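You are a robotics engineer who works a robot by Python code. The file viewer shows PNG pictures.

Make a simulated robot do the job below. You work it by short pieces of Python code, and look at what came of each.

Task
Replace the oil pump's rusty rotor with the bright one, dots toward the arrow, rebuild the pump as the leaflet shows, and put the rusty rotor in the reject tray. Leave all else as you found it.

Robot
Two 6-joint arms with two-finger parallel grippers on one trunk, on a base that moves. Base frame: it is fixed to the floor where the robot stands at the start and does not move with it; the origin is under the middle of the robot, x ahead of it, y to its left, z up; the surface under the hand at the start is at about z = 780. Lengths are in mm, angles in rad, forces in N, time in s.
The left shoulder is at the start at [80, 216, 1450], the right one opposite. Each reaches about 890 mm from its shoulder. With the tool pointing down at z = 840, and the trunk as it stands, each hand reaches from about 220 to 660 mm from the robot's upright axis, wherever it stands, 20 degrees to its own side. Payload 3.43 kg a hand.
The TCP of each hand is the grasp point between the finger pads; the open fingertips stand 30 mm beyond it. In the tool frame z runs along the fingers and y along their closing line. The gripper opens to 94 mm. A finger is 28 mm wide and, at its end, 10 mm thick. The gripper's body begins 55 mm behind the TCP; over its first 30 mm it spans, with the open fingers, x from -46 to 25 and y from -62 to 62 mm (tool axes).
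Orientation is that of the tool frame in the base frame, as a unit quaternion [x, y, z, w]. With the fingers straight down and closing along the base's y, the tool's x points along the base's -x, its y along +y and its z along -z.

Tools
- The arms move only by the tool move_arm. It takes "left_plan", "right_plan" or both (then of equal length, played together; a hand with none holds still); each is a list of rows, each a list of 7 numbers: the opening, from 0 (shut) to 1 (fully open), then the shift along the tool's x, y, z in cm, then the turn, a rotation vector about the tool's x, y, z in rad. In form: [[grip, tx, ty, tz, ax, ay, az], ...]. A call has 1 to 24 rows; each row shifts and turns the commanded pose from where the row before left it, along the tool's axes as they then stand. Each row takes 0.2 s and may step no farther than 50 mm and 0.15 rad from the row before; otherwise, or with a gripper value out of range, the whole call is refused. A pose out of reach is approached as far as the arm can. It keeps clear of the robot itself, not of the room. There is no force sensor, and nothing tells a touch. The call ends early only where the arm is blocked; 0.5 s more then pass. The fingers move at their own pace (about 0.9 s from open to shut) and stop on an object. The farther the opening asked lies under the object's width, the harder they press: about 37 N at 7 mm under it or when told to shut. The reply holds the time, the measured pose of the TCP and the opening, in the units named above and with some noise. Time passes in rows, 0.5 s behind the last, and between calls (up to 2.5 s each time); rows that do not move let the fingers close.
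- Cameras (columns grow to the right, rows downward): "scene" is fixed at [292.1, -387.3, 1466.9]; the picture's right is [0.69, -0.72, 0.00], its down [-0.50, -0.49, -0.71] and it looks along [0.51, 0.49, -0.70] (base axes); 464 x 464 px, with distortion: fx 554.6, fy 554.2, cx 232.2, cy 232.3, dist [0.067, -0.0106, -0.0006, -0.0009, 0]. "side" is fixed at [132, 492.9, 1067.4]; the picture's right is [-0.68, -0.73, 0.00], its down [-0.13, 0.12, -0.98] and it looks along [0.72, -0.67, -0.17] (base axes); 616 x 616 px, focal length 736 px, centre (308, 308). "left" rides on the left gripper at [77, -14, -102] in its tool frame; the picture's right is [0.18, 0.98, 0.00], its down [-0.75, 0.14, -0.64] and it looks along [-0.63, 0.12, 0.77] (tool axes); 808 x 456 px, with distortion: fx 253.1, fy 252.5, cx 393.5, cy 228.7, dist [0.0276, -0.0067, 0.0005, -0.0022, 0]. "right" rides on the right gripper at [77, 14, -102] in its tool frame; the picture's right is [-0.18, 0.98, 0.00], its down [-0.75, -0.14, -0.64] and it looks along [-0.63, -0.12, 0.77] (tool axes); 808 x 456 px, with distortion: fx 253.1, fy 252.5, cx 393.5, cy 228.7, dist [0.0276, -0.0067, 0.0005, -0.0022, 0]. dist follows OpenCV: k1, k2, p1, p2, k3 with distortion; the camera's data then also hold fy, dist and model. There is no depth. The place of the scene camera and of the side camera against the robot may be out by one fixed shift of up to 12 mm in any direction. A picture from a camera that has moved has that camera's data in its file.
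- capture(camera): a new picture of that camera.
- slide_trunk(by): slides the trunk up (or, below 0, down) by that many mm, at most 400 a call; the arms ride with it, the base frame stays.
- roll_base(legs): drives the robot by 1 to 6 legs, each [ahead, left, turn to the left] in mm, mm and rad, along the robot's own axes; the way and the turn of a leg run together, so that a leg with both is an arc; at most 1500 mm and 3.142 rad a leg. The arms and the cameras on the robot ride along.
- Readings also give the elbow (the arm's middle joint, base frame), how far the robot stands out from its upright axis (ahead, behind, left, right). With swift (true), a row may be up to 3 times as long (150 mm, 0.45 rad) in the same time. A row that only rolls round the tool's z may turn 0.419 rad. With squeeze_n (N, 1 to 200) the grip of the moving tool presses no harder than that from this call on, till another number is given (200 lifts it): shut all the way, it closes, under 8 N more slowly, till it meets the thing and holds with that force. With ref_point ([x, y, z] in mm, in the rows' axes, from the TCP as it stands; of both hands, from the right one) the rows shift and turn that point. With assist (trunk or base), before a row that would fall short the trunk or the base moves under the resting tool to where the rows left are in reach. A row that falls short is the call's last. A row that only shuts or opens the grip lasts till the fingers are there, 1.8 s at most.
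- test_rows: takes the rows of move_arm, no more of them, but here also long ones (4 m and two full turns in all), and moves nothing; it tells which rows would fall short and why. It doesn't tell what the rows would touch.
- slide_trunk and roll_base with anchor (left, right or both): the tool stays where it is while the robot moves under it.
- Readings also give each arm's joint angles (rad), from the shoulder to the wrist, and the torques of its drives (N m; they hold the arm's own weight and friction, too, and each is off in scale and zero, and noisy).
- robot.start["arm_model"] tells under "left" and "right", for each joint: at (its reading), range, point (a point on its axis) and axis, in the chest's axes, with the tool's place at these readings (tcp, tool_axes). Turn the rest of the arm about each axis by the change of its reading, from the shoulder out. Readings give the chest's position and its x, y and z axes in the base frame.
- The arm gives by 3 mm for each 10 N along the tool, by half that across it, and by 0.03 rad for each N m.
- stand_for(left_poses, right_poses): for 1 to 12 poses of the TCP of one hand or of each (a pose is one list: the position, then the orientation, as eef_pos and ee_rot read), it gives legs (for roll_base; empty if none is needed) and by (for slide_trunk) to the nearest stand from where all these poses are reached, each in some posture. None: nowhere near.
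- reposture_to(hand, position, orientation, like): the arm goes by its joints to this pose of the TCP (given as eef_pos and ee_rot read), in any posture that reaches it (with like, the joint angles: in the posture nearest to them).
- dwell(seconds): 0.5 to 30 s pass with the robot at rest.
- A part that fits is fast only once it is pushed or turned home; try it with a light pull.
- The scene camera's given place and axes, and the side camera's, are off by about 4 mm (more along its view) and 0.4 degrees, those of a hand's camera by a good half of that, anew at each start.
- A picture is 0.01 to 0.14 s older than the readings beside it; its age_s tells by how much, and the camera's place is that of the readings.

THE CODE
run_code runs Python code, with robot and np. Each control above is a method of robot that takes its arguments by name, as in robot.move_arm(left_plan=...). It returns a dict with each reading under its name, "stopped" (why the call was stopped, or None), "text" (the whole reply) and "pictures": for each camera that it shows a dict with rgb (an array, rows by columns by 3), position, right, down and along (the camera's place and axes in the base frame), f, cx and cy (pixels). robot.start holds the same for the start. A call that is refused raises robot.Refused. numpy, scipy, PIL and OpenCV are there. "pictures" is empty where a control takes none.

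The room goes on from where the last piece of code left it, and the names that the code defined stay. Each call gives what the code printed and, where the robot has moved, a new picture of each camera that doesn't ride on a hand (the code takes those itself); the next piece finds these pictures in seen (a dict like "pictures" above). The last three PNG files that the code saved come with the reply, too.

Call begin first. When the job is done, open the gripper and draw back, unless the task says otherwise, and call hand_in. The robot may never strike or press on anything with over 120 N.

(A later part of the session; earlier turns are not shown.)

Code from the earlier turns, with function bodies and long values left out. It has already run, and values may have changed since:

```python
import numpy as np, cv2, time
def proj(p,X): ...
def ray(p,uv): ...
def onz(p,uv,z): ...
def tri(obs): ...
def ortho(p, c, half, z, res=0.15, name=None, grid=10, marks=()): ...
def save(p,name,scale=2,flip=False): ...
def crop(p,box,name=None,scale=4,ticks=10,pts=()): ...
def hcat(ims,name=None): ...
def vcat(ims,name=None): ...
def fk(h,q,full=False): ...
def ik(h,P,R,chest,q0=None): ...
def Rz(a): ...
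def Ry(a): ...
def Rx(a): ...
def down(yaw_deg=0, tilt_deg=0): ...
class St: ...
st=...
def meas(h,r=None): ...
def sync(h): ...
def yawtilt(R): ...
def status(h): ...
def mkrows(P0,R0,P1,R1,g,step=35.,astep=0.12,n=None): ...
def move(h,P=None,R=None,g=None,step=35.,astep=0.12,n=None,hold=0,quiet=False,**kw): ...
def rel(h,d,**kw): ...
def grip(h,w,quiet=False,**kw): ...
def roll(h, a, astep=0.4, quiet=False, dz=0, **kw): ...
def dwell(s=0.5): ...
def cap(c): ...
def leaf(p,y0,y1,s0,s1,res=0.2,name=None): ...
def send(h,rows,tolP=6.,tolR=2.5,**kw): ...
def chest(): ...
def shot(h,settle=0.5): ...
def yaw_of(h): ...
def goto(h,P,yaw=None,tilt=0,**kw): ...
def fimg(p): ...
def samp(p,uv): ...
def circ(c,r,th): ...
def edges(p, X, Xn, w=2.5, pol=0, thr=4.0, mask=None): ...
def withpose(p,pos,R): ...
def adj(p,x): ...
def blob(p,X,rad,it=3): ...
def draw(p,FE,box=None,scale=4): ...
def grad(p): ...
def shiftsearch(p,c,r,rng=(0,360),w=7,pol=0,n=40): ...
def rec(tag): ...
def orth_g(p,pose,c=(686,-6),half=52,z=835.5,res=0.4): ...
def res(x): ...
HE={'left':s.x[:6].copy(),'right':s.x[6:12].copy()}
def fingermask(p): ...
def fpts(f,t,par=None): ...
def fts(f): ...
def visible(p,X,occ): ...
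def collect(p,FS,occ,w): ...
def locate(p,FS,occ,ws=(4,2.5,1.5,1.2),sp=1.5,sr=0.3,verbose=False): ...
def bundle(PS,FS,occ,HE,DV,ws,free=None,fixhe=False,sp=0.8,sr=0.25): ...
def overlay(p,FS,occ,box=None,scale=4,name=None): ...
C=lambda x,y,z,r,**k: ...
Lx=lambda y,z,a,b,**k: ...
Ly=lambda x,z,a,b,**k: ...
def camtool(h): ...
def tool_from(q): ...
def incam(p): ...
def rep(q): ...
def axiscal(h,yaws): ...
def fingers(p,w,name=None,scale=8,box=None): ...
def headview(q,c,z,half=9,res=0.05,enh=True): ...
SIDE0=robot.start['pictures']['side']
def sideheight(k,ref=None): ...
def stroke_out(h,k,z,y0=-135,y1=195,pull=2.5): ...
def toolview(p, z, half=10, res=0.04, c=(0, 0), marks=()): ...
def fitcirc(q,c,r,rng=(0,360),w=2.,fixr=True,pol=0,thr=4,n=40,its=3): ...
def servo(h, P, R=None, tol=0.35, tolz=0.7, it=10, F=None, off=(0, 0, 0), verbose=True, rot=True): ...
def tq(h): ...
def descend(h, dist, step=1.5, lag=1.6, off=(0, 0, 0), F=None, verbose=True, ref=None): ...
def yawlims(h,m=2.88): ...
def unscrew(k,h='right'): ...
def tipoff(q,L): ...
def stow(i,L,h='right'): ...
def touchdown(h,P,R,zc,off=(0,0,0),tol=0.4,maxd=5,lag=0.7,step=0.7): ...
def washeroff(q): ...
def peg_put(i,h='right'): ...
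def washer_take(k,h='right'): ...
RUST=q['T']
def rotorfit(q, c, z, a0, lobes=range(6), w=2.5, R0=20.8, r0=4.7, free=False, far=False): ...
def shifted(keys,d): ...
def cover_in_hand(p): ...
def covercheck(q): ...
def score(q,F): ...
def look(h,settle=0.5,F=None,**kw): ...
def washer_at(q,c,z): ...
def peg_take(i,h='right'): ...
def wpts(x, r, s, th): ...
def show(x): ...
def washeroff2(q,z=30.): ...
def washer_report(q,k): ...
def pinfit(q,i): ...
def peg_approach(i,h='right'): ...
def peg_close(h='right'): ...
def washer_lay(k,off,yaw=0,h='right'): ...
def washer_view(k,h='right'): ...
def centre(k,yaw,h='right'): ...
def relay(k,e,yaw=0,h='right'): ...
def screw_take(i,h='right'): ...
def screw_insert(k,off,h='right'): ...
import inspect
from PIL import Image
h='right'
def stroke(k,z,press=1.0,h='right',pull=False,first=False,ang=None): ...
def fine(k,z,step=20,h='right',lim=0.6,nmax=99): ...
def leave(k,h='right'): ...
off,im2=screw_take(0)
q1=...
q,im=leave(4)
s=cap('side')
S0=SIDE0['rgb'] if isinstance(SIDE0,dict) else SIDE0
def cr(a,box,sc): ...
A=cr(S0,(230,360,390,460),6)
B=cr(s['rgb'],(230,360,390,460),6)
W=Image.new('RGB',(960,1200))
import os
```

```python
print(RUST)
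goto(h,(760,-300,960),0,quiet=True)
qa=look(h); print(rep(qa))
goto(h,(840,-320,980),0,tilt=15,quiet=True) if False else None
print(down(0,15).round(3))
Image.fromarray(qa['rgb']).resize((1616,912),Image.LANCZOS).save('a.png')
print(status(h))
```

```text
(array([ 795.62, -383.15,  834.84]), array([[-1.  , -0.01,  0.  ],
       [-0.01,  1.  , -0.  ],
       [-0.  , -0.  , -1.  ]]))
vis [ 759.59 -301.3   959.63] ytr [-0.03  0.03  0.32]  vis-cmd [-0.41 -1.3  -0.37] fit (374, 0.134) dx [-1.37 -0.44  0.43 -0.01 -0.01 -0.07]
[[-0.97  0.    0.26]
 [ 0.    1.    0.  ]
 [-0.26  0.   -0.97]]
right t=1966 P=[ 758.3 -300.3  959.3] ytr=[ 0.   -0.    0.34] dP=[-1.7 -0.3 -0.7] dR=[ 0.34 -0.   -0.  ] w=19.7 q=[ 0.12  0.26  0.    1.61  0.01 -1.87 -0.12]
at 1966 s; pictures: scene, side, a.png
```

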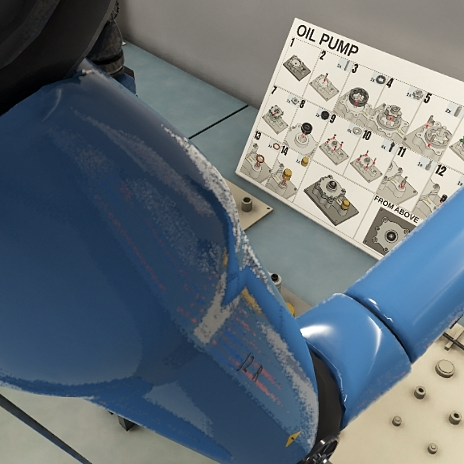

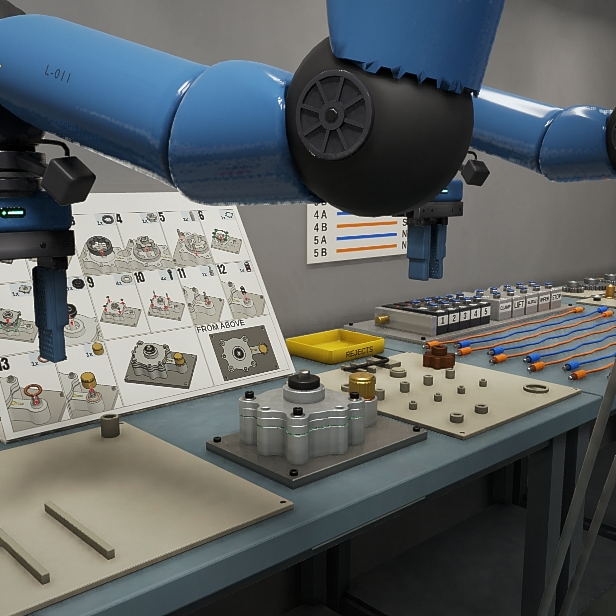

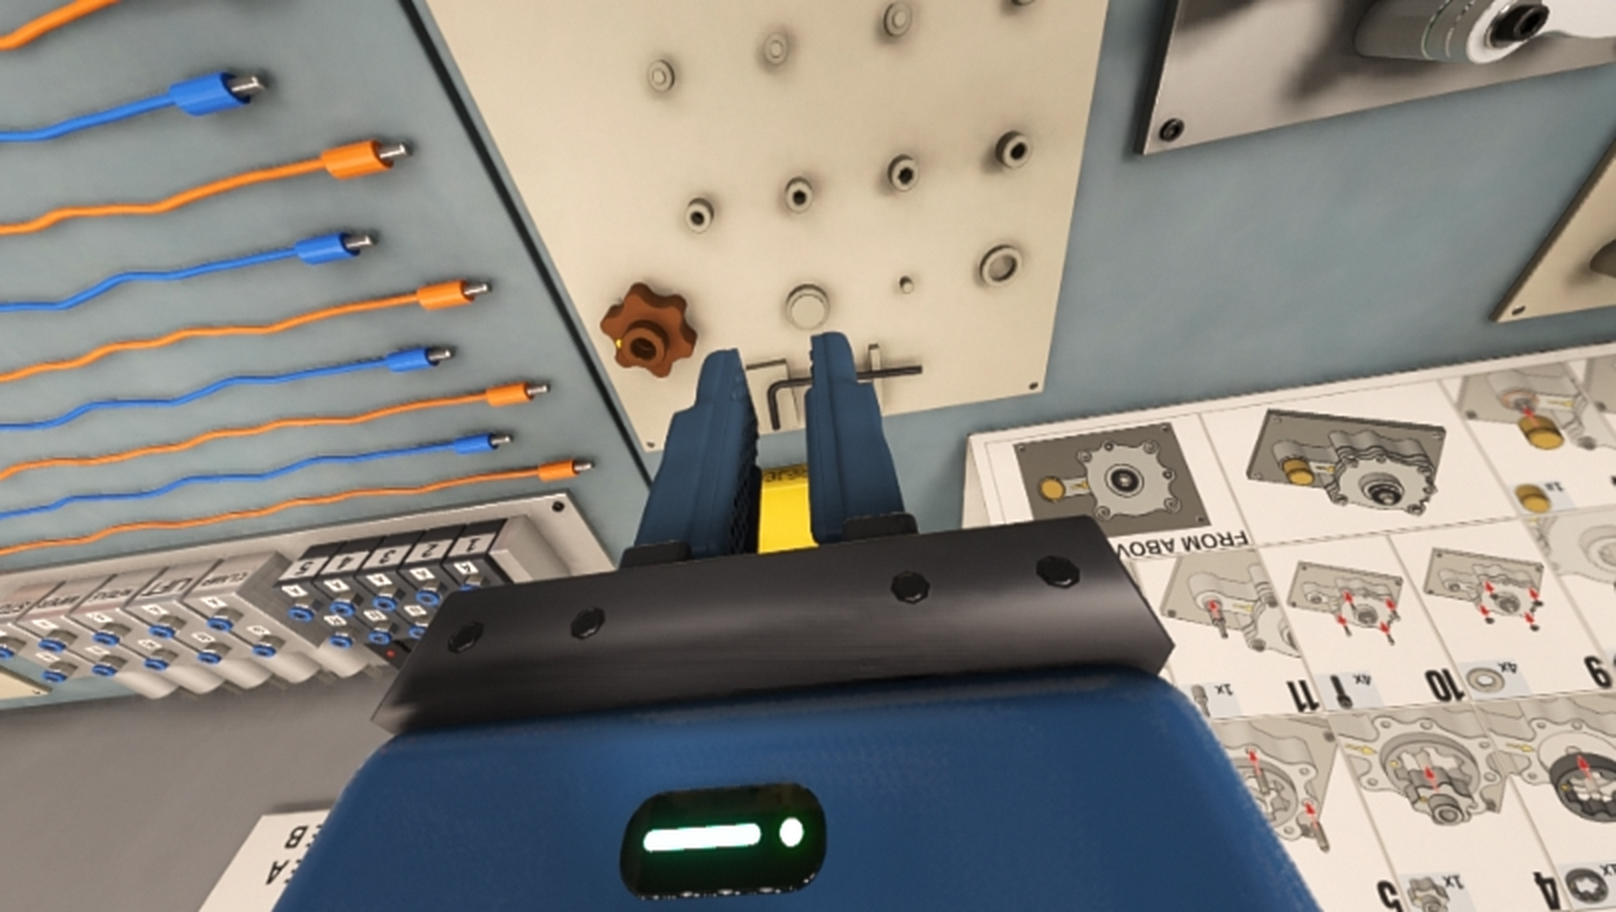

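```python
grip(h,80,quiet=True)
goto(h,(860,-318,950),0,tilt=25,quiet=True)
qb=look(h); print(rep(qb)); print(status(h))
Image.fromarray(qb['rgb']).resize((1616,912),Image.LANCZOS).save('a.png')
print({k:v for k,v in st.last.items() if 'chest' in k or 'trunk' in k or 'base' in k})
for tilt in (0,10,20):
    from scipy.spatial.transform import Rotation as Ro
    qq_=Ro.from_matrix(down(0,tilt)).as_quat()
    for x in (940,965):
        try:
            r=robot.stand_for(right_poses=[[x,-318,835,*qq_]])
            print(tilt,x,r['text'][:200])
        except Exception as e: print(e)
```

```text
vis [ 860.35 -319.27  950.59] ytr [ 0.15 25.01 -0.12]  vis-cmd [ 0.35 -1.27  0.59] fit (63, 0.068) dx [-1.    0.02 -0.47  0.    0.01 -0.01]
right t=1969 P=[ 859.2 -319.8  950.6] ytr=[ 0.15 25.07 -0.15] dP=[-0.8 -1.8  0.6] dR=[-0.14 -0.07  0.09] w=80.2 q=[ 0.15  0.29  0.    1.47  0.07 -1.33 -0.16]
{'trunk travel left (down, up)': [-781.0, 59.0], 'chest position': [242.2, -31.0, 1449.1], 'chest axes': [[1.0, -0.0031, -0.0003], [0.0031, 1.0, 0.0], [0.0003, 0.0, 1.0]]}
0 940 legs: [[150.0, 75.0, 0.0]]
by: -200.0
0 965 legs: [[150.0, 0.0, 0.0]]
by: -200.0
10 940 legs: [[150.0, 0.0, 0.0]]
by: -100.0
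10 965 legs: [[75.0, 0.0, 0.0]]
by: -300.0
20 940 legs: [[75.0, 0.0, 0.0]]
by: -200.0
20 965 legs: [[150.0, 0.0, 0.0]]
by: -100.0
at 1969 s; pictures: scene, side, a.png
```

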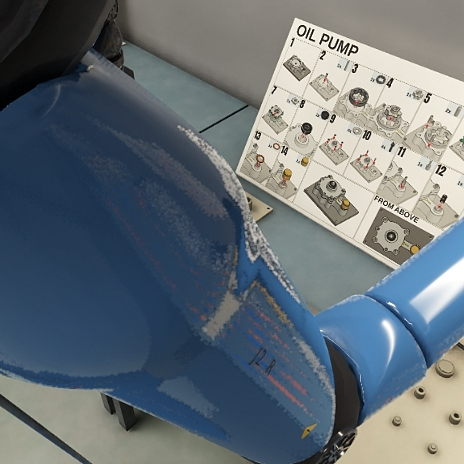

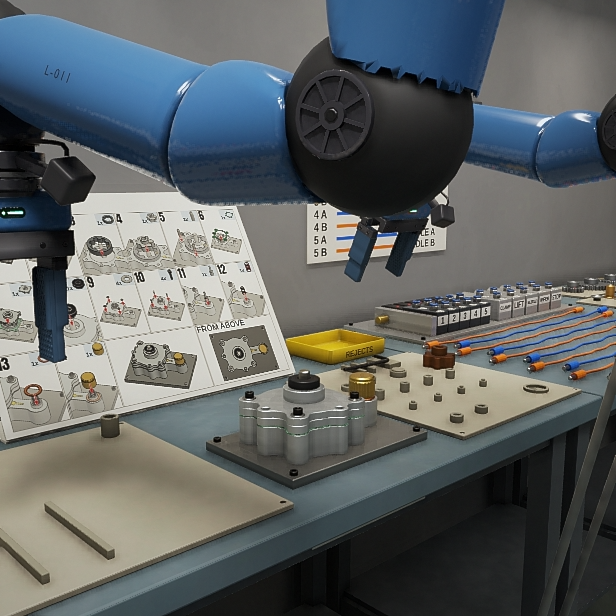

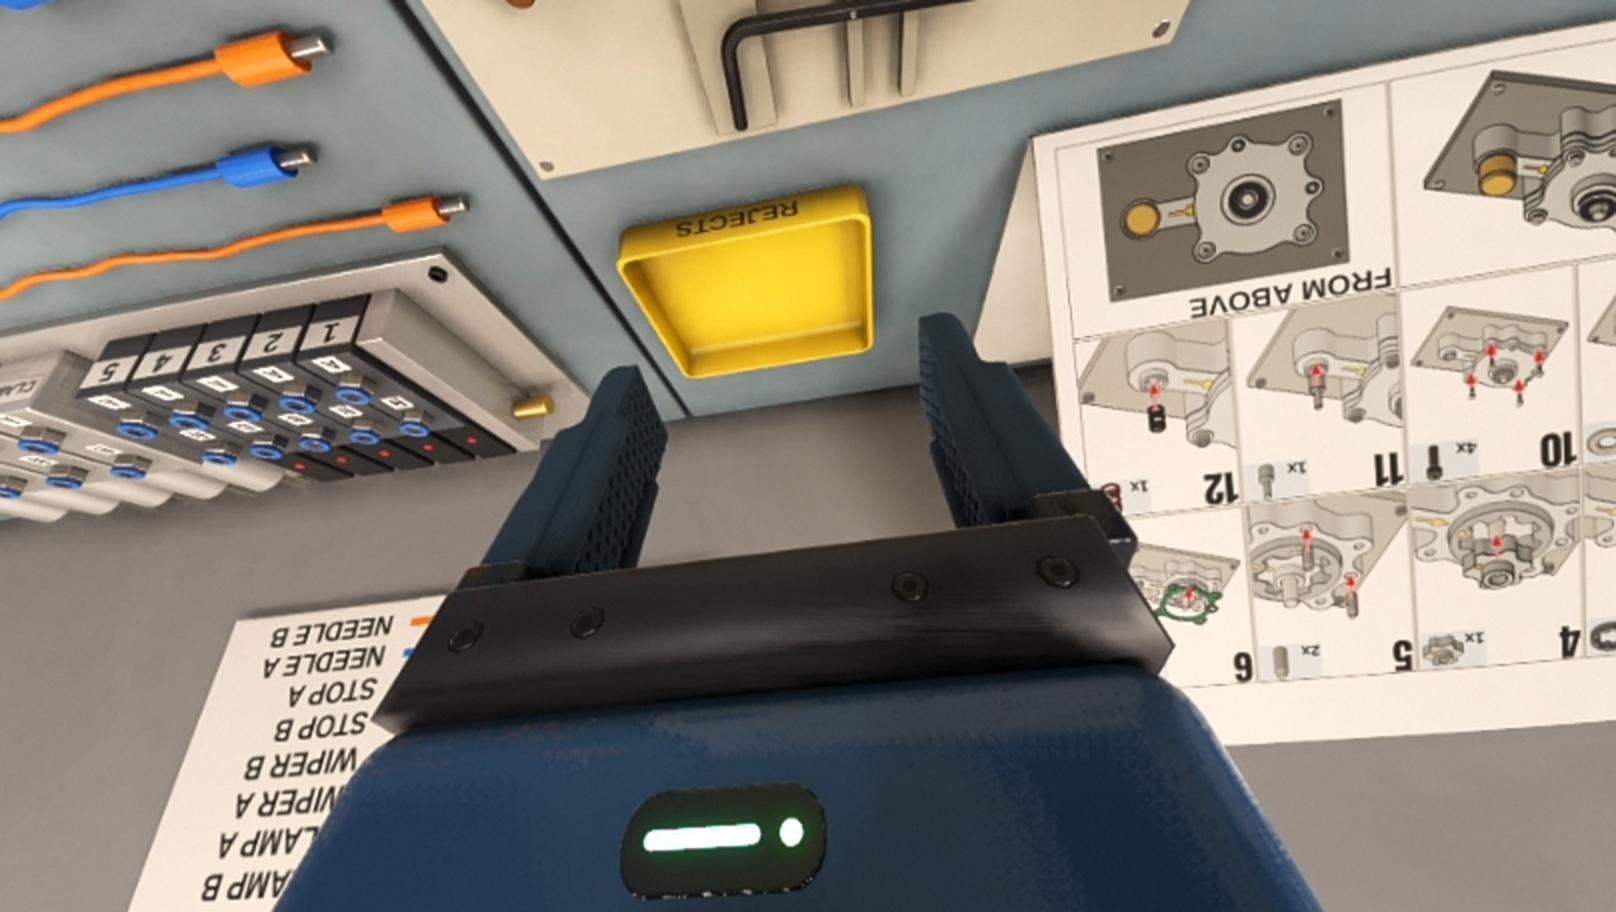

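```python
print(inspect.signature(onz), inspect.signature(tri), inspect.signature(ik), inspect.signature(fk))
for nm,uv,z in [('bR',(622,228),781),('bL',(862,184),781)]:
    print(nm,onz(qb,(uv[0]/2,uv[1]/2),z))
for z in (799,803,807):
    print(z,[onz(qb,(u/2,v/2),z).round(1) for u,v in [(616,258),(870,208),(874,350),(686,379)]])
print(st.last['text'])
# reach tests
def rows_to(h,P,R,g):
    P0,R0=st.cmd[h]
    d=R0.T@(np.array(P,float)-P0)/10; rv=Ro.from_matrix(R0.T@R).as_rotvec()
    return [[g,*d,*rv]]
for tilt in (0,10,20,30):
    for x in (945,965):
        r=robot.test_rows(right_plan=rows_to(h,(x,-318,835),down(0,tilt),0.5))
        print(tilt,x,r['text'][:420].replace('\n',' | '))
```

```text
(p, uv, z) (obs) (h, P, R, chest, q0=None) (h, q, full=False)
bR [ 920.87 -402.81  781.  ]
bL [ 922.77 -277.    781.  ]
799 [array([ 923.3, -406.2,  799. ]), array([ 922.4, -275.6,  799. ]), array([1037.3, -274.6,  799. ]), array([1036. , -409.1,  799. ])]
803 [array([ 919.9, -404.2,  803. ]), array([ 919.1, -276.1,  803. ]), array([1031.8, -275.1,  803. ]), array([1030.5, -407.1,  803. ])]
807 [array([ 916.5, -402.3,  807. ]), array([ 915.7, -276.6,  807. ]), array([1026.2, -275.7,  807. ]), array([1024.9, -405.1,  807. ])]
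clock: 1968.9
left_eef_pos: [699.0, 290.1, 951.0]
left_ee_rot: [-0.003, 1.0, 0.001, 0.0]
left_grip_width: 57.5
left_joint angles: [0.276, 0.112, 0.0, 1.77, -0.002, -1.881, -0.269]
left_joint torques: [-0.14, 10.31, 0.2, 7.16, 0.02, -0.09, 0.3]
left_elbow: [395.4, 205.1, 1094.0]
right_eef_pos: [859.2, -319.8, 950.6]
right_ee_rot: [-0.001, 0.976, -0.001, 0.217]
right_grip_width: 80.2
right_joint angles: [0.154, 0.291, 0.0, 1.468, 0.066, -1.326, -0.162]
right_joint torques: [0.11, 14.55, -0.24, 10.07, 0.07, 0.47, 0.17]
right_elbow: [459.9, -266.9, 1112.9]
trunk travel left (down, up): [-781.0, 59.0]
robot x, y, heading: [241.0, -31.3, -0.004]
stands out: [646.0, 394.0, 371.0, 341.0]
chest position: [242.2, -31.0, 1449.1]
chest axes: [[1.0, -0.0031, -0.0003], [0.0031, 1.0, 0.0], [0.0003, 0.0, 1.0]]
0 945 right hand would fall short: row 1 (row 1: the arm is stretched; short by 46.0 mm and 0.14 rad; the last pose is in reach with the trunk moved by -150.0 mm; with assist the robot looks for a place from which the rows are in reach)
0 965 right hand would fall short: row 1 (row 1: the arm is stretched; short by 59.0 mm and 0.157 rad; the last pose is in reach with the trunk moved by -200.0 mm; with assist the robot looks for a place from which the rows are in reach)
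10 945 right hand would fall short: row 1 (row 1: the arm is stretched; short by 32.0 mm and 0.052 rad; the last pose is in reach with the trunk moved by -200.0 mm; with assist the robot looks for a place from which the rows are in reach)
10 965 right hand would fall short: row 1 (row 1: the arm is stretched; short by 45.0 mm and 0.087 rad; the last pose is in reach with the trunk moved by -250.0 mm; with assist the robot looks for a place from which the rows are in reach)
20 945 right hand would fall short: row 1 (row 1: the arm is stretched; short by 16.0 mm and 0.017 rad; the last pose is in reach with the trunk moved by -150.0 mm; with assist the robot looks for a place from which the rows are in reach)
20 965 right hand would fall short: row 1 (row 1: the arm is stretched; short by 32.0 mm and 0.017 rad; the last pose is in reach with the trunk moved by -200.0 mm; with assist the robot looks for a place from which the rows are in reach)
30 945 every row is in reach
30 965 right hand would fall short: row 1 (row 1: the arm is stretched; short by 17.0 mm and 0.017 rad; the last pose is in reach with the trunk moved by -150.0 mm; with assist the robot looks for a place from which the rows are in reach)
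at 1969 s; pictures: scene, side
```

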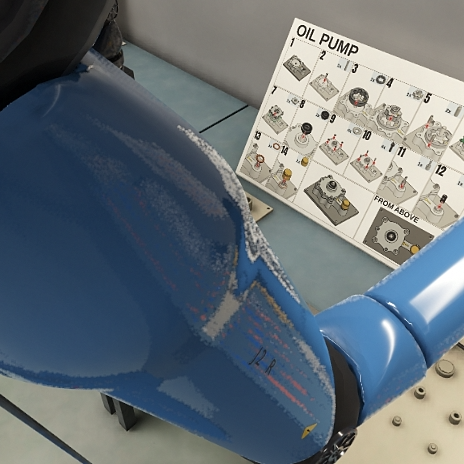

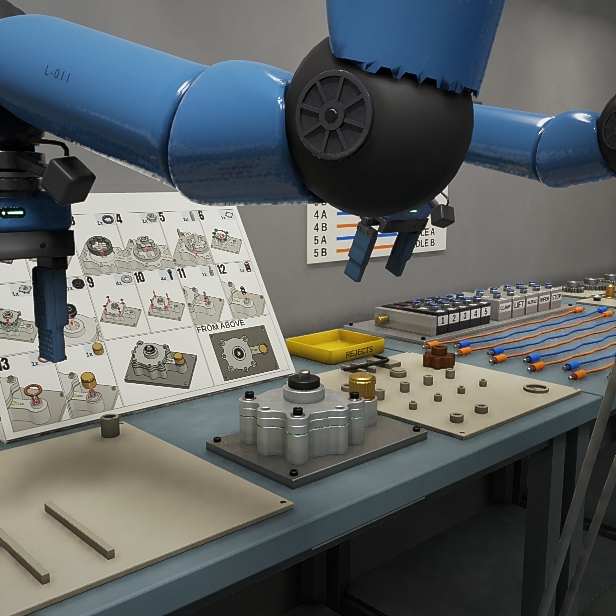

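```python
am=robot.start['arm_model']['right']
print([j['range'] for j in am['joints']] if 'joints' in am else am)
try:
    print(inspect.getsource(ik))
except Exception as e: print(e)
q0=np.array(st.last['right_joint angles'])
for dz in (-200,-230,-260):
    ch=np.array([242.2,-31,1449.1+dz])
    for P in [(795,-383,835),(795,-383,890),(965,-340,890),(965,-340,835),(975,-340,835)]:
        try: print(dz,P,ik('right',np.array(P,float),down(0),ch,q0))
        except Exception as e: print('ERR',e); break
r=robot.test_rows(left_plan=rows_to('left',(680,300,1200),down(0,50),0.6)); print(r['text'][:400])
```

```text
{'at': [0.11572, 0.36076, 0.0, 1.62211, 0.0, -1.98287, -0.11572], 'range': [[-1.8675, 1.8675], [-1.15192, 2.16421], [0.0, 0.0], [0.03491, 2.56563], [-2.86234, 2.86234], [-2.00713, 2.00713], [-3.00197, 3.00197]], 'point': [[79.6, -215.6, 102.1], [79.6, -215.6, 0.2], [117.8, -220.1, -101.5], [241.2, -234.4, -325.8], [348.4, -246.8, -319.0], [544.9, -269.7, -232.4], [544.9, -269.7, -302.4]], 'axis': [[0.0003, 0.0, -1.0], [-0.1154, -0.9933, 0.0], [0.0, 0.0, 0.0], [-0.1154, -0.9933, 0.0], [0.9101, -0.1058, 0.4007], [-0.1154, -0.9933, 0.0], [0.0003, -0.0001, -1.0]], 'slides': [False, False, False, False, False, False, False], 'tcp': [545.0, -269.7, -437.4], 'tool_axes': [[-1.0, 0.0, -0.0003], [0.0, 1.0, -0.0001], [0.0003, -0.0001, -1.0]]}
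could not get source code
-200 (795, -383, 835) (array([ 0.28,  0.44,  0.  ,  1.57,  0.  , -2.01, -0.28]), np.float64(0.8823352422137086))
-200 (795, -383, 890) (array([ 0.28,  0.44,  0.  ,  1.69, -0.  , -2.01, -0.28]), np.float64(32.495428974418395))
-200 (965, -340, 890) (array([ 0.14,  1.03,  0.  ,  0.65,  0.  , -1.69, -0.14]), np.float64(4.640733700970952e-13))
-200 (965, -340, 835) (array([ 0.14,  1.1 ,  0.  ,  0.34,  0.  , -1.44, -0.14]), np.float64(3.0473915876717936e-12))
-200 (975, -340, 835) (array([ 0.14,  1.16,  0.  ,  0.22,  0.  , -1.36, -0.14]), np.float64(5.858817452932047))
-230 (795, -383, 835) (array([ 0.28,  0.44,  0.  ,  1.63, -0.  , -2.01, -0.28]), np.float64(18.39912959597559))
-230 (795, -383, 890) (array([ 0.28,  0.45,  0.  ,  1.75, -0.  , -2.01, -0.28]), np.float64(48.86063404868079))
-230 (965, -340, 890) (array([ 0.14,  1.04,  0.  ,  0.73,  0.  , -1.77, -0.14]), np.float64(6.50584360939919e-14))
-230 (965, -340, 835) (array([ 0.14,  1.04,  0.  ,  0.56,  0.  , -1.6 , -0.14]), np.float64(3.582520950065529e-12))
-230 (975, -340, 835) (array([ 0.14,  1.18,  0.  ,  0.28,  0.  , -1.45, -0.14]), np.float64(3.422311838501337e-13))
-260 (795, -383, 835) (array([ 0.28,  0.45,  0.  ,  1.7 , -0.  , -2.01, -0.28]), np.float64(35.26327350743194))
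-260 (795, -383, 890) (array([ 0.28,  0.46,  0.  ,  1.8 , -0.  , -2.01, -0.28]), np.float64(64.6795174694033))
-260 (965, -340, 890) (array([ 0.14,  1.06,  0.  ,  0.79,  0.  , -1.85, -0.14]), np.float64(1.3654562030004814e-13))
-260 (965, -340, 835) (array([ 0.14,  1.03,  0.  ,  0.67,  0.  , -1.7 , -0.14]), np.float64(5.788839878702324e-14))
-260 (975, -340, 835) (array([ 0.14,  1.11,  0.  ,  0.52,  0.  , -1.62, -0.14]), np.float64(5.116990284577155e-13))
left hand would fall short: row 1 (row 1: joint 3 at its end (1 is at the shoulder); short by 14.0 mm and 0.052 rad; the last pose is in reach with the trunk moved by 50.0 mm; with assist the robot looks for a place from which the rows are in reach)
at 1969 s; pictures: scene, side
```

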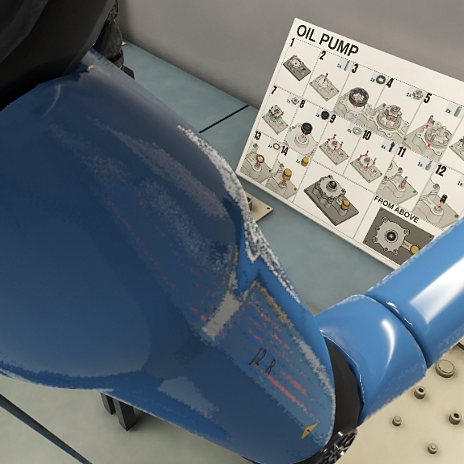

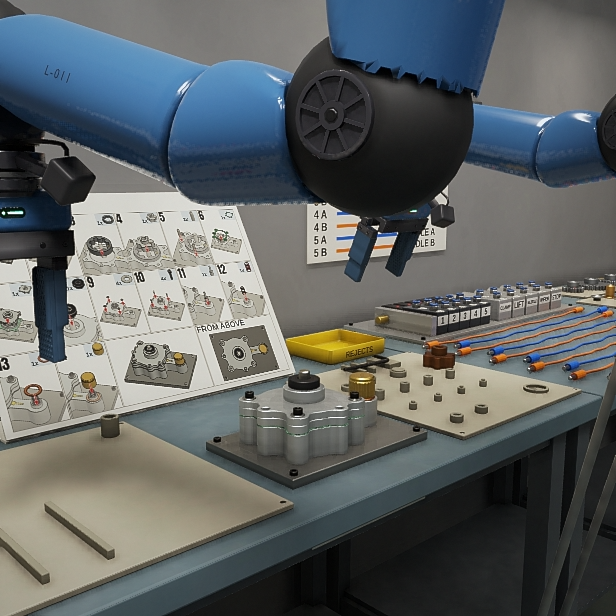

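```python
r=robot.test_rows(left_plan=rows_to('left',(750,320,1180),down(0,45),0.6)); print(r['text'][:300])
assert 'every row' in r['text']
goto('left',(750,320,1180),0,tilt=45,quiet=True); print(status('left'))
goto(h,(795.6,-383.2,930),0,quiet=True); grip(h,40,quiet=True)
q=servo(h,(795.6,-383.2,870),down(0),tol=0.8,it=3)
print(rep(q))
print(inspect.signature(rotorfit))
x,n,m=fitcirc(q,(795.6,-383.2,816),11.75,(-100,100),w=3); print(x,n,m)
ortho(q,(795.6,-383.2),40,816,res=0.1,name='a.png',grid=10,marks=[(795.6,-383.2,11.75)])
crop(q,(300,100,500,300),'b.png',scale=4)
```

```text
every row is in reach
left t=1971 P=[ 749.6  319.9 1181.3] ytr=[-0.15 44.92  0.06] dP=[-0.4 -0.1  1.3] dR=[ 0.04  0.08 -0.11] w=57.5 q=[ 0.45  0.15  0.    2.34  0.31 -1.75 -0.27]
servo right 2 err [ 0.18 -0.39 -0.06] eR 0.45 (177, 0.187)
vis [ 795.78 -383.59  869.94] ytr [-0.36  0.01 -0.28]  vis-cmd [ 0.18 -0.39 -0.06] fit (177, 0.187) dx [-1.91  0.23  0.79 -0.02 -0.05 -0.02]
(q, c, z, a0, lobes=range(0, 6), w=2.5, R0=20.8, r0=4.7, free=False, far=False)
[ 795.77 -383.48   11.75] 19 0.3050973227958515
at 1977 s; pictures: scene, side, a.png, b.png
```

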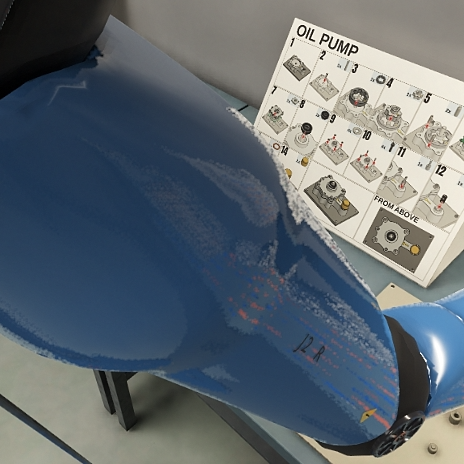

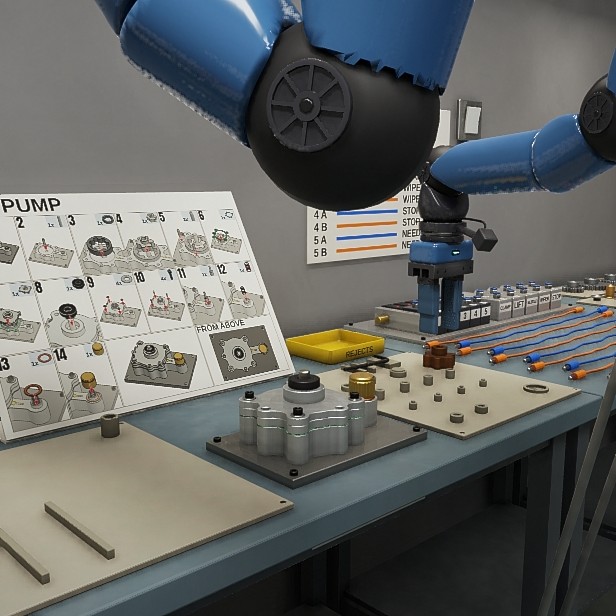

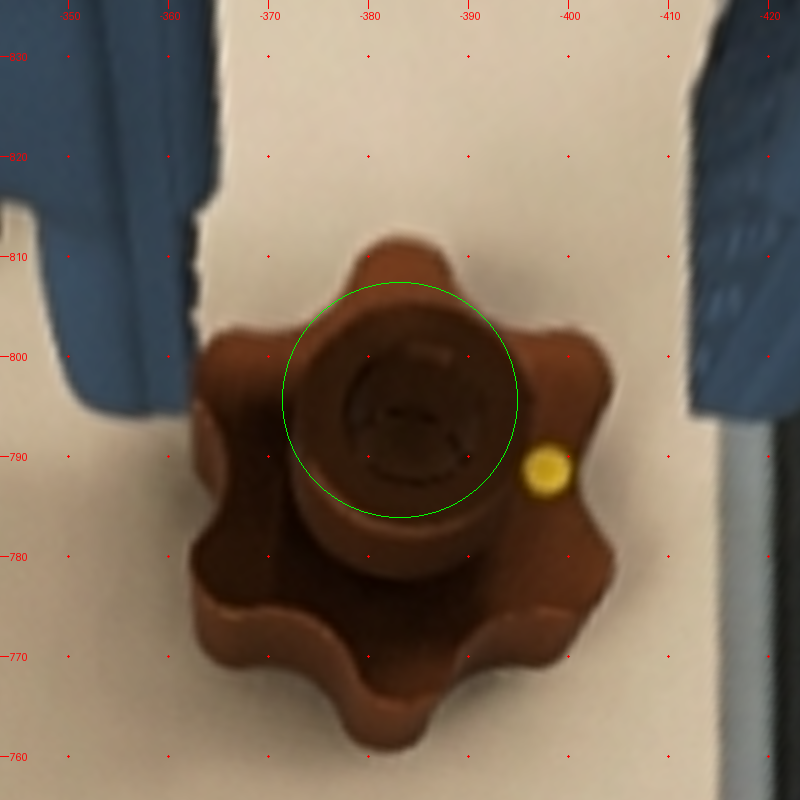

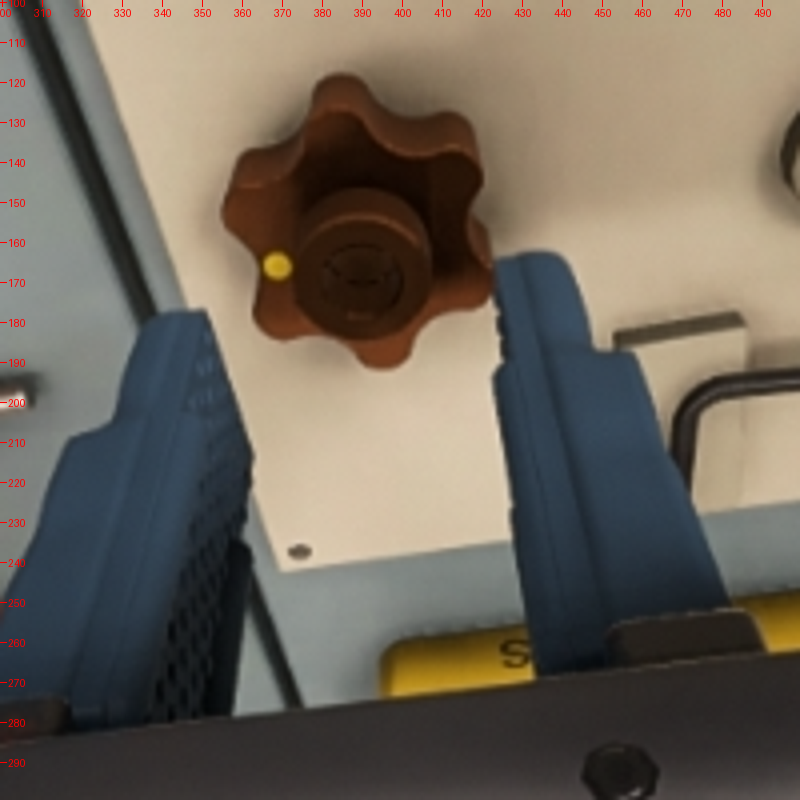

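```python
goto(h,(795.6,-383.2,845),0,quiet=True)
q=servo(h,(795.6,-383.4,836),down(0),tol=0.8,tolz=0.7,it=4)
grip(h,0,squeeze_n=200,quiet=True); q=look(h); print(rep(q),q['w'])
ZG=q['T'][0][2]; ZGm=meas(h)[0][2] if isinstance(meas(h),tuple) else None; print(ZG,ZGm)
assert 20<q['w']<25
rel(h,(0,0,15),quiet=True,step=8); rel(h,(0,0,50),quiet=True,step=25)
q=look(h); print(q['w']); crop(q,(300,100,500,300),'b.png',scale=4)
```

```text
servo right 1 err [ 0.47 -0.26 -0.31] eR 0.34 (144, 0.228)
vis [ 796.28 -383.62  835.37] ytr [ 0.2  -0.28 -0.01]  vis-cmd [ 0.68 -0.22 -0.63] fit (145, 0.255) dx [-1.69 -0.17  0.19  0.   -0.07 -0.  ] 23.3
835.3718485631663 836.3
23.3
at 1983 s; pictures: scene, side, b.png
```

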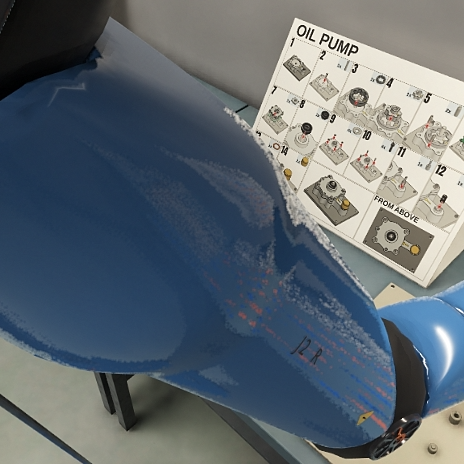

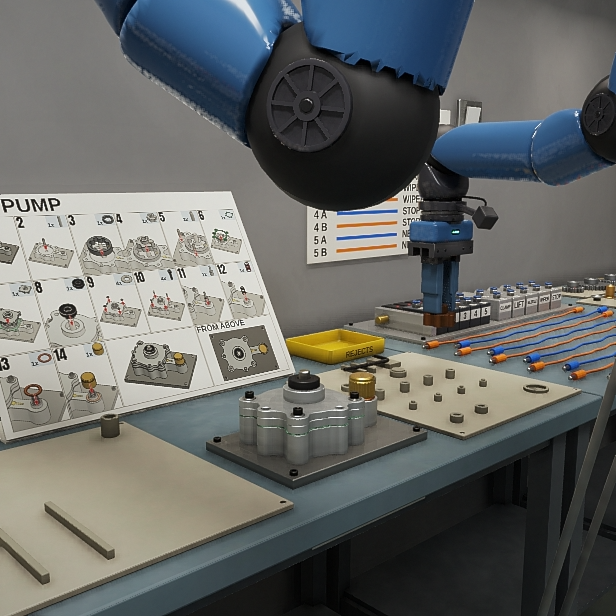

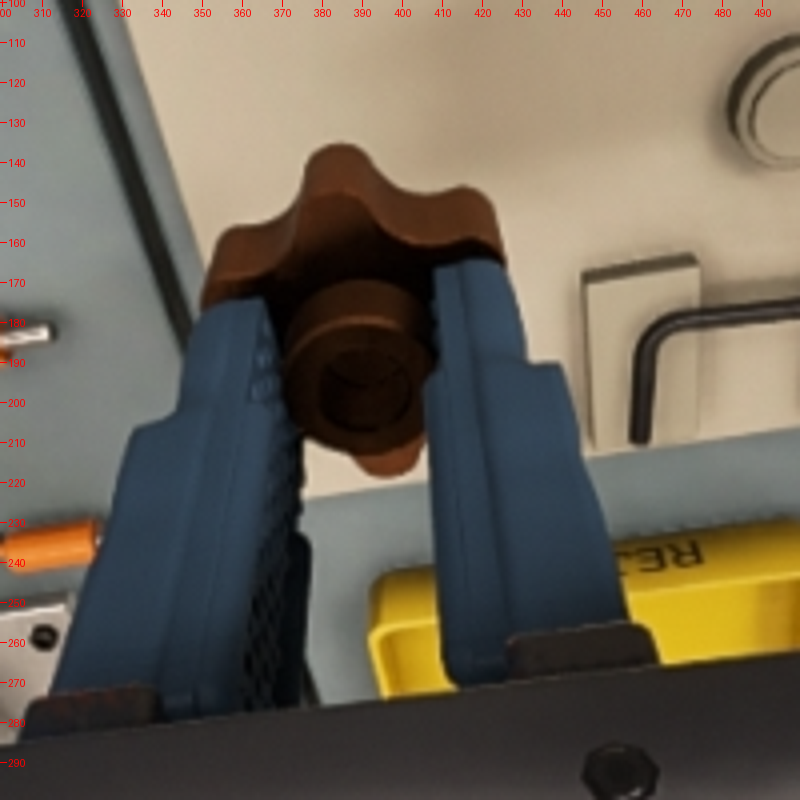

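```python
goto(h,(860,-340,915),0,quiet=True); print(status(h))
r=robot.slide_trunk(by=-110,anchor='right'); print(r['stopped']); st.last=r
sync(h); sync('left'); print(status(h)); print(status('left')); print(r['chest position'], r['left_elbow'], r['right_elbow'])
```

```text
right t=1985 P=[ 860.2 -339.8  915.4] ytr=[ 0.11 -0.23  0.11] dP=[0.2 0.2 0.4] dR=[0.11 0.23 0.11] w=23.3 q=[ 0.17  0.59  0.    0.95  0.   -1.54 -0.17]
None
right t=1987 P=[ 860.2 -338.9  916.3] ytr=[ 0.11 -0.23  0.  ] dP=[0. 0. 0.] dR=[0. 0. 0.] w=23.3 q=[ 0.17  0.59  0.    1.28  0.   -1.88 -0.17]
left t=1987 P=[ 751.2  317.4 1071.7] ytr=[-0.15 44.77  0.06] dP=[0. 0. 0.] dR=[0. 0. 0.] w=57.5 q=[ 0.45  0.15  0.    2.33  0.31 -1.74 -0.27]
[242.9, -31.5, 1341.4] [402.1, 223.9, 987.4] [552.9, -284.7, 1062.3]
at 1987 s; pictures: scene, side
```

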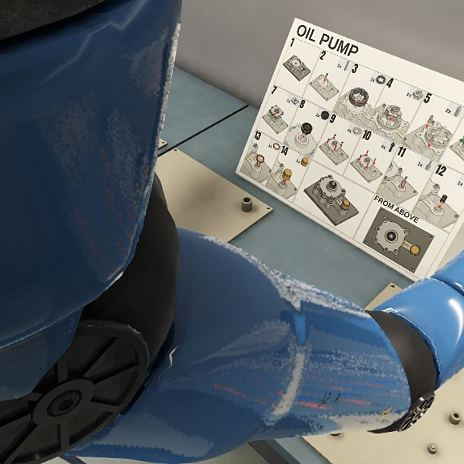

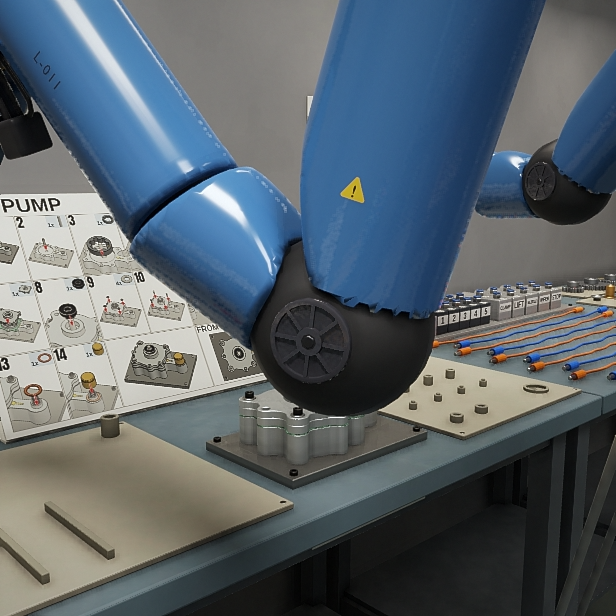

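```python
goto(h,(922,-340,893),0,quiet=True); print(status(h))
r=robot.slide_trunk(by=-120,anchor='right'); print(r['stopped']); st.last=r
sync(h); sync('left'); print(status(h)); print(status('left')); print(r['chest position'], r['left_elbow'], r['right_elbow'])
goto(h,(967,-340,875),0,quiet=True); print(status(h))
p=adj(shot(h),HE[h])
Image.fromarray(p['rgb']).resize((1616,912),Image.LANCZOS).save('a.png')
ortho(p,(967,-340),90,801,res=0.25,name='b.png',grid=20,marks=[(967,-340,27)])
```

```text
right t=1988 P=[ 921.1 -341.4  893.3] ytr=[ 0.11 -0.11  0.11] dP=[-0.9 -1.4  0.3] dR=[0.11 0.11 0.11] w=23.3 q=[ 0.15  0.81  0.    0.82  0.   -1.63 -0.16]
None
right t=1990 P=[ 920.7 -343.3  893.8] ytr=[0.11 0.   0.11] dP=[0. 0. 0.] dR=[0. 0. 0.] w=23.3 q=[ 0.15  0.86  0.    1.1   0.   -1.96 -0.16]
left t=1990 P=[751.  318.5 950.6] ytr=[-0.15 44.77  0.06] dP=[0. 0. 0.] dR=[0. 0. 0.] w=57.5 q=[ 0.45  0.15  0.    2.33  0.31 -1.75 -0.27]
[241.9, -31.0, 1220.1] [403.2, 223.8, 867.4] [616.9, -293.6, 1012.8]
right t=1991 P=[ 968.1 -339.2  872.9] ytr=[0.11 0.   0.11] dP=[ 1.1  0.8 -2.1] dR=[0.11 0.   0.11] w=23.3 q=[ 0.14  1.06  0.    0.64  0.   -1.7  -0.14]
at 1992 s; pictures: scene, side, a.png, b.png
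```

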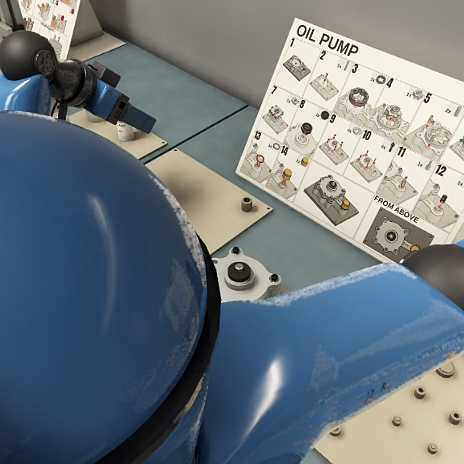

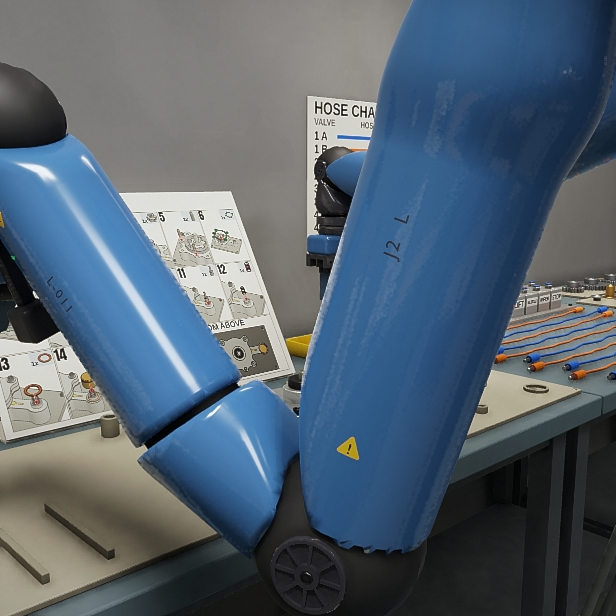

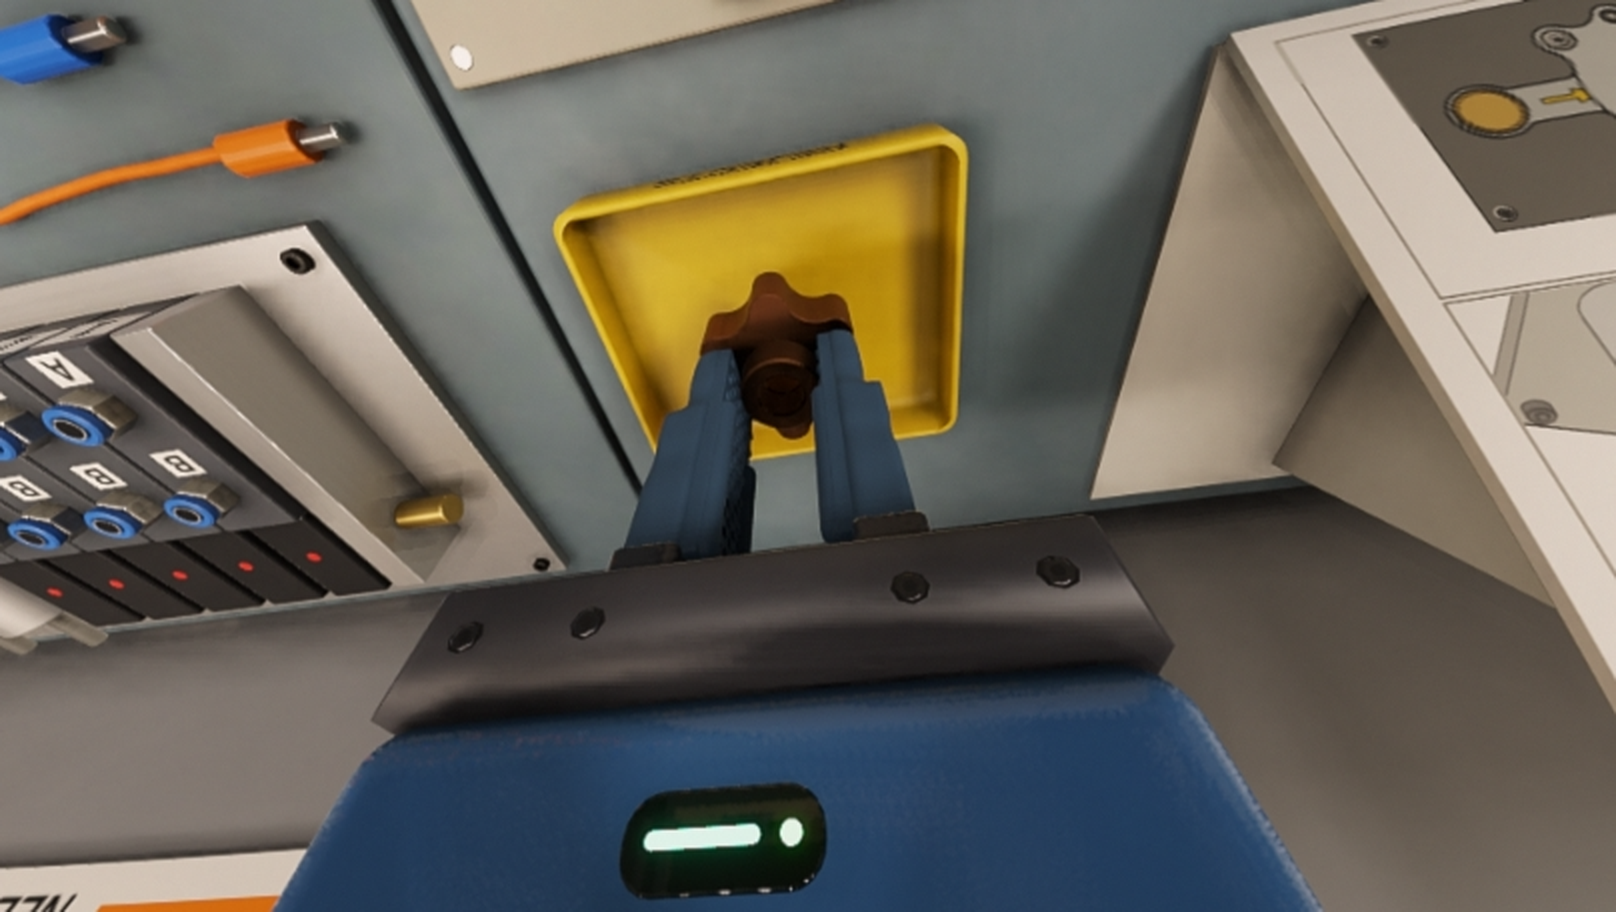

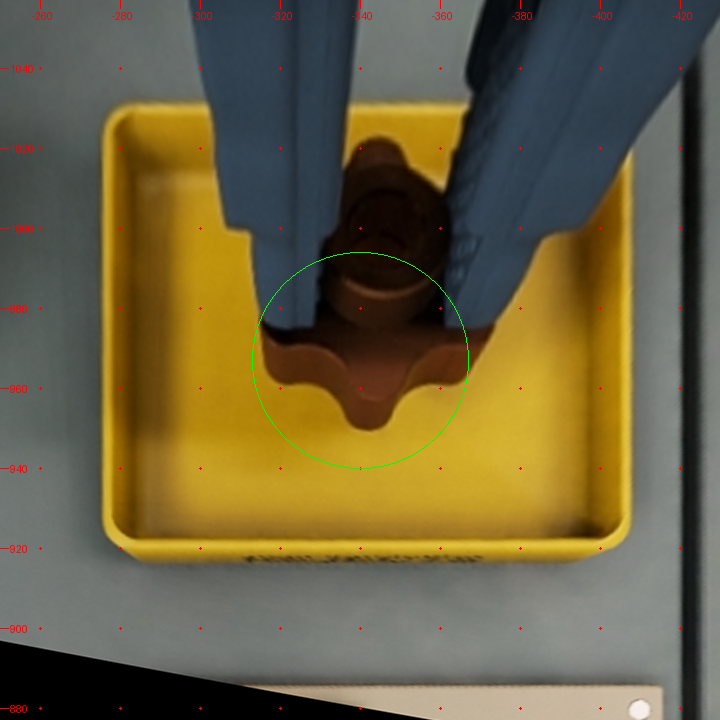

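```python
goto(h,(967,-340,850),0,quiet=True); goto(h,(967,-340,841),0,quiet=True)
def avgz(n=4):
    zs=[];ts=[]
    for i in range(n):
        r=robot.capture(camera='right') if False else robot.dwell(seconds=0.5)
        zs.append(r['right_eef_pos'][2]); ts.append(r['right_joint torques'])
    st.last=r
    return np.mean(zs),np.mean(ts,0)
z0,t0=avgz(); b=z0-st.cmd[h][0][2]; print(z0,b,t0.round(2))
for i in range(9):
    rel(h,(0,0,-1.5),quiet=True); z,t=avgz(); lag=z-st.cmd[h][0][2]-b
    print('aim %.1f z %.2f lag %.2f'%(st.cmd[h][0][2],z,lag),t.round(2))
    if lag>1.8: break
p=adj(shot(h),HE[h]); crop(p,(250,30,550,260),'a.png',scale=4)
```

```text
840.2750000000001 -0.724999999999909 [ 0.14 25.88 -0.16 10.08  0.01  0.    0.16]
aim 839.5 z 838.43 lag -0.35 [ 0.17 25.92 -0.21 10.13  0.   -0.    0.16]
aim 838.0 z 836.20 lag -1.08 [ 0.09 25.84 -0.17 10.16  0.02  0.    0.18]
aim 836.5 z 836.60 lag 0.82 [ 0.1  25.94 -0.21 10.1  -0.01  0.    0.18]
aim 835.0 z 832.62 lag -1.65 [ 0.09 25.82 -0.17 10.13  0.   -0.02  0.18]
aim 833.5 z 833.90 lag 1.12 [ 0.58 23.82 -0.19  9.16 -0.12 -0.11  0.17]
aim 832.0 z 833.80 lag 2.52 [ 0.3  22.3  -0.13  8.43  0.01 -0.07  0.17]
at 2010 s; pictures: scene, side, a.png
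```

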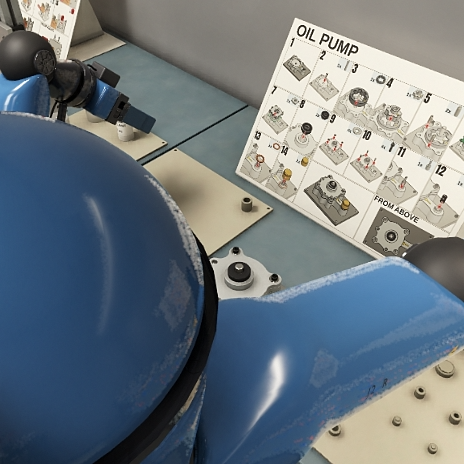

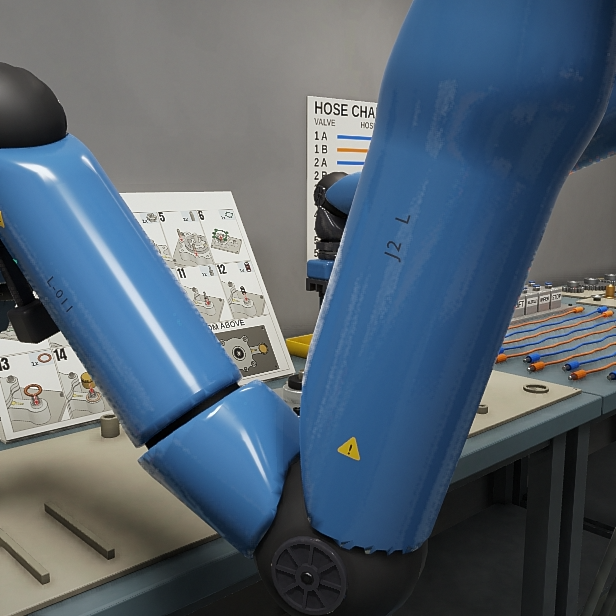

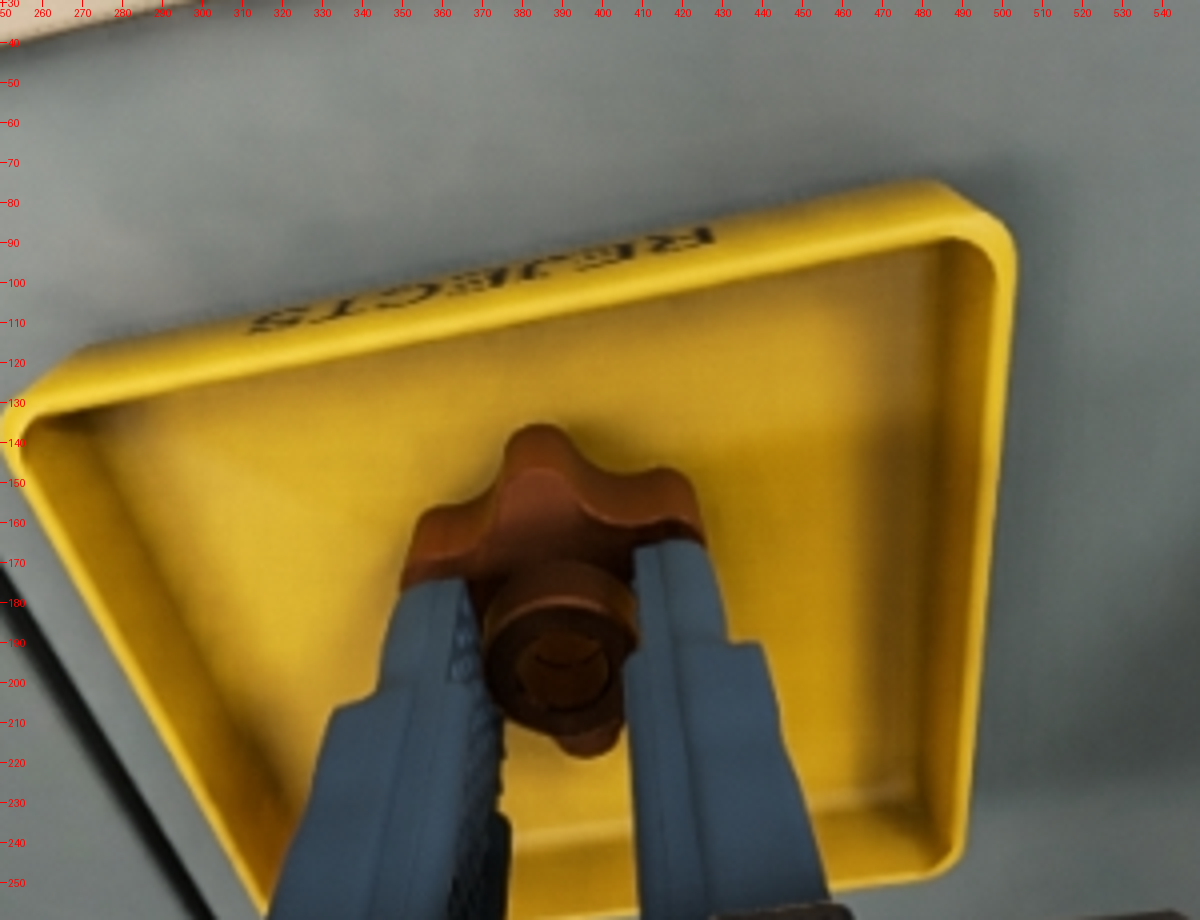

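```python
rel(h,(0,0,1.7),quiet=True)
grip(h,44,quiet=True); print(status(h))
goto(h,(967,-340,860),0,quiet=True); goto(h,(960,-340,890),0,quiet=True)
p=adj(shot(h),HE[h]); crop(p,(250,30,550,260),'a.png',scale=4)
r=robot.slide_trunk(by=229); print(r['stopped']); st.last=r
sync(h); sync('left'); print(status(h)); print(status('left')); print(r['chest position'])
```

```text
right t=2012 P=[ 968.2 -338.7  833.8] ytr=[ 0.11 -0.11  0.  ] dP=[1.2 1.3 0.1] dR=[0.   0.11 0.11] w=44.4 q=[ 0.14  1.08  0.    0.47  0.   -1.55 -0.14]
None
right t=2017 P=[ 960.4 -338.4 1116.8] ytr=[ 0.11 -0.    0.  ] dP=[0. 0. 0.] dR=[0. 0. 0.] w=44.4 q=[ 0.14  1.02  0.    0.77  0.   -1.79 -0.14]
left t=2017 P=[ 750.1  319.5 1180.2] ytr=[-0.15 44.77  0.06] dP=[0. 0. 0.] dR=[0. 0. 0.] w=57.5 q=[ 0.45  0.15  0.    2.33  0.31 -1.75 -0.27]
[242.1, -32.4, 1449.8]
at 2017 s; pictures: scene, side, a.png
```

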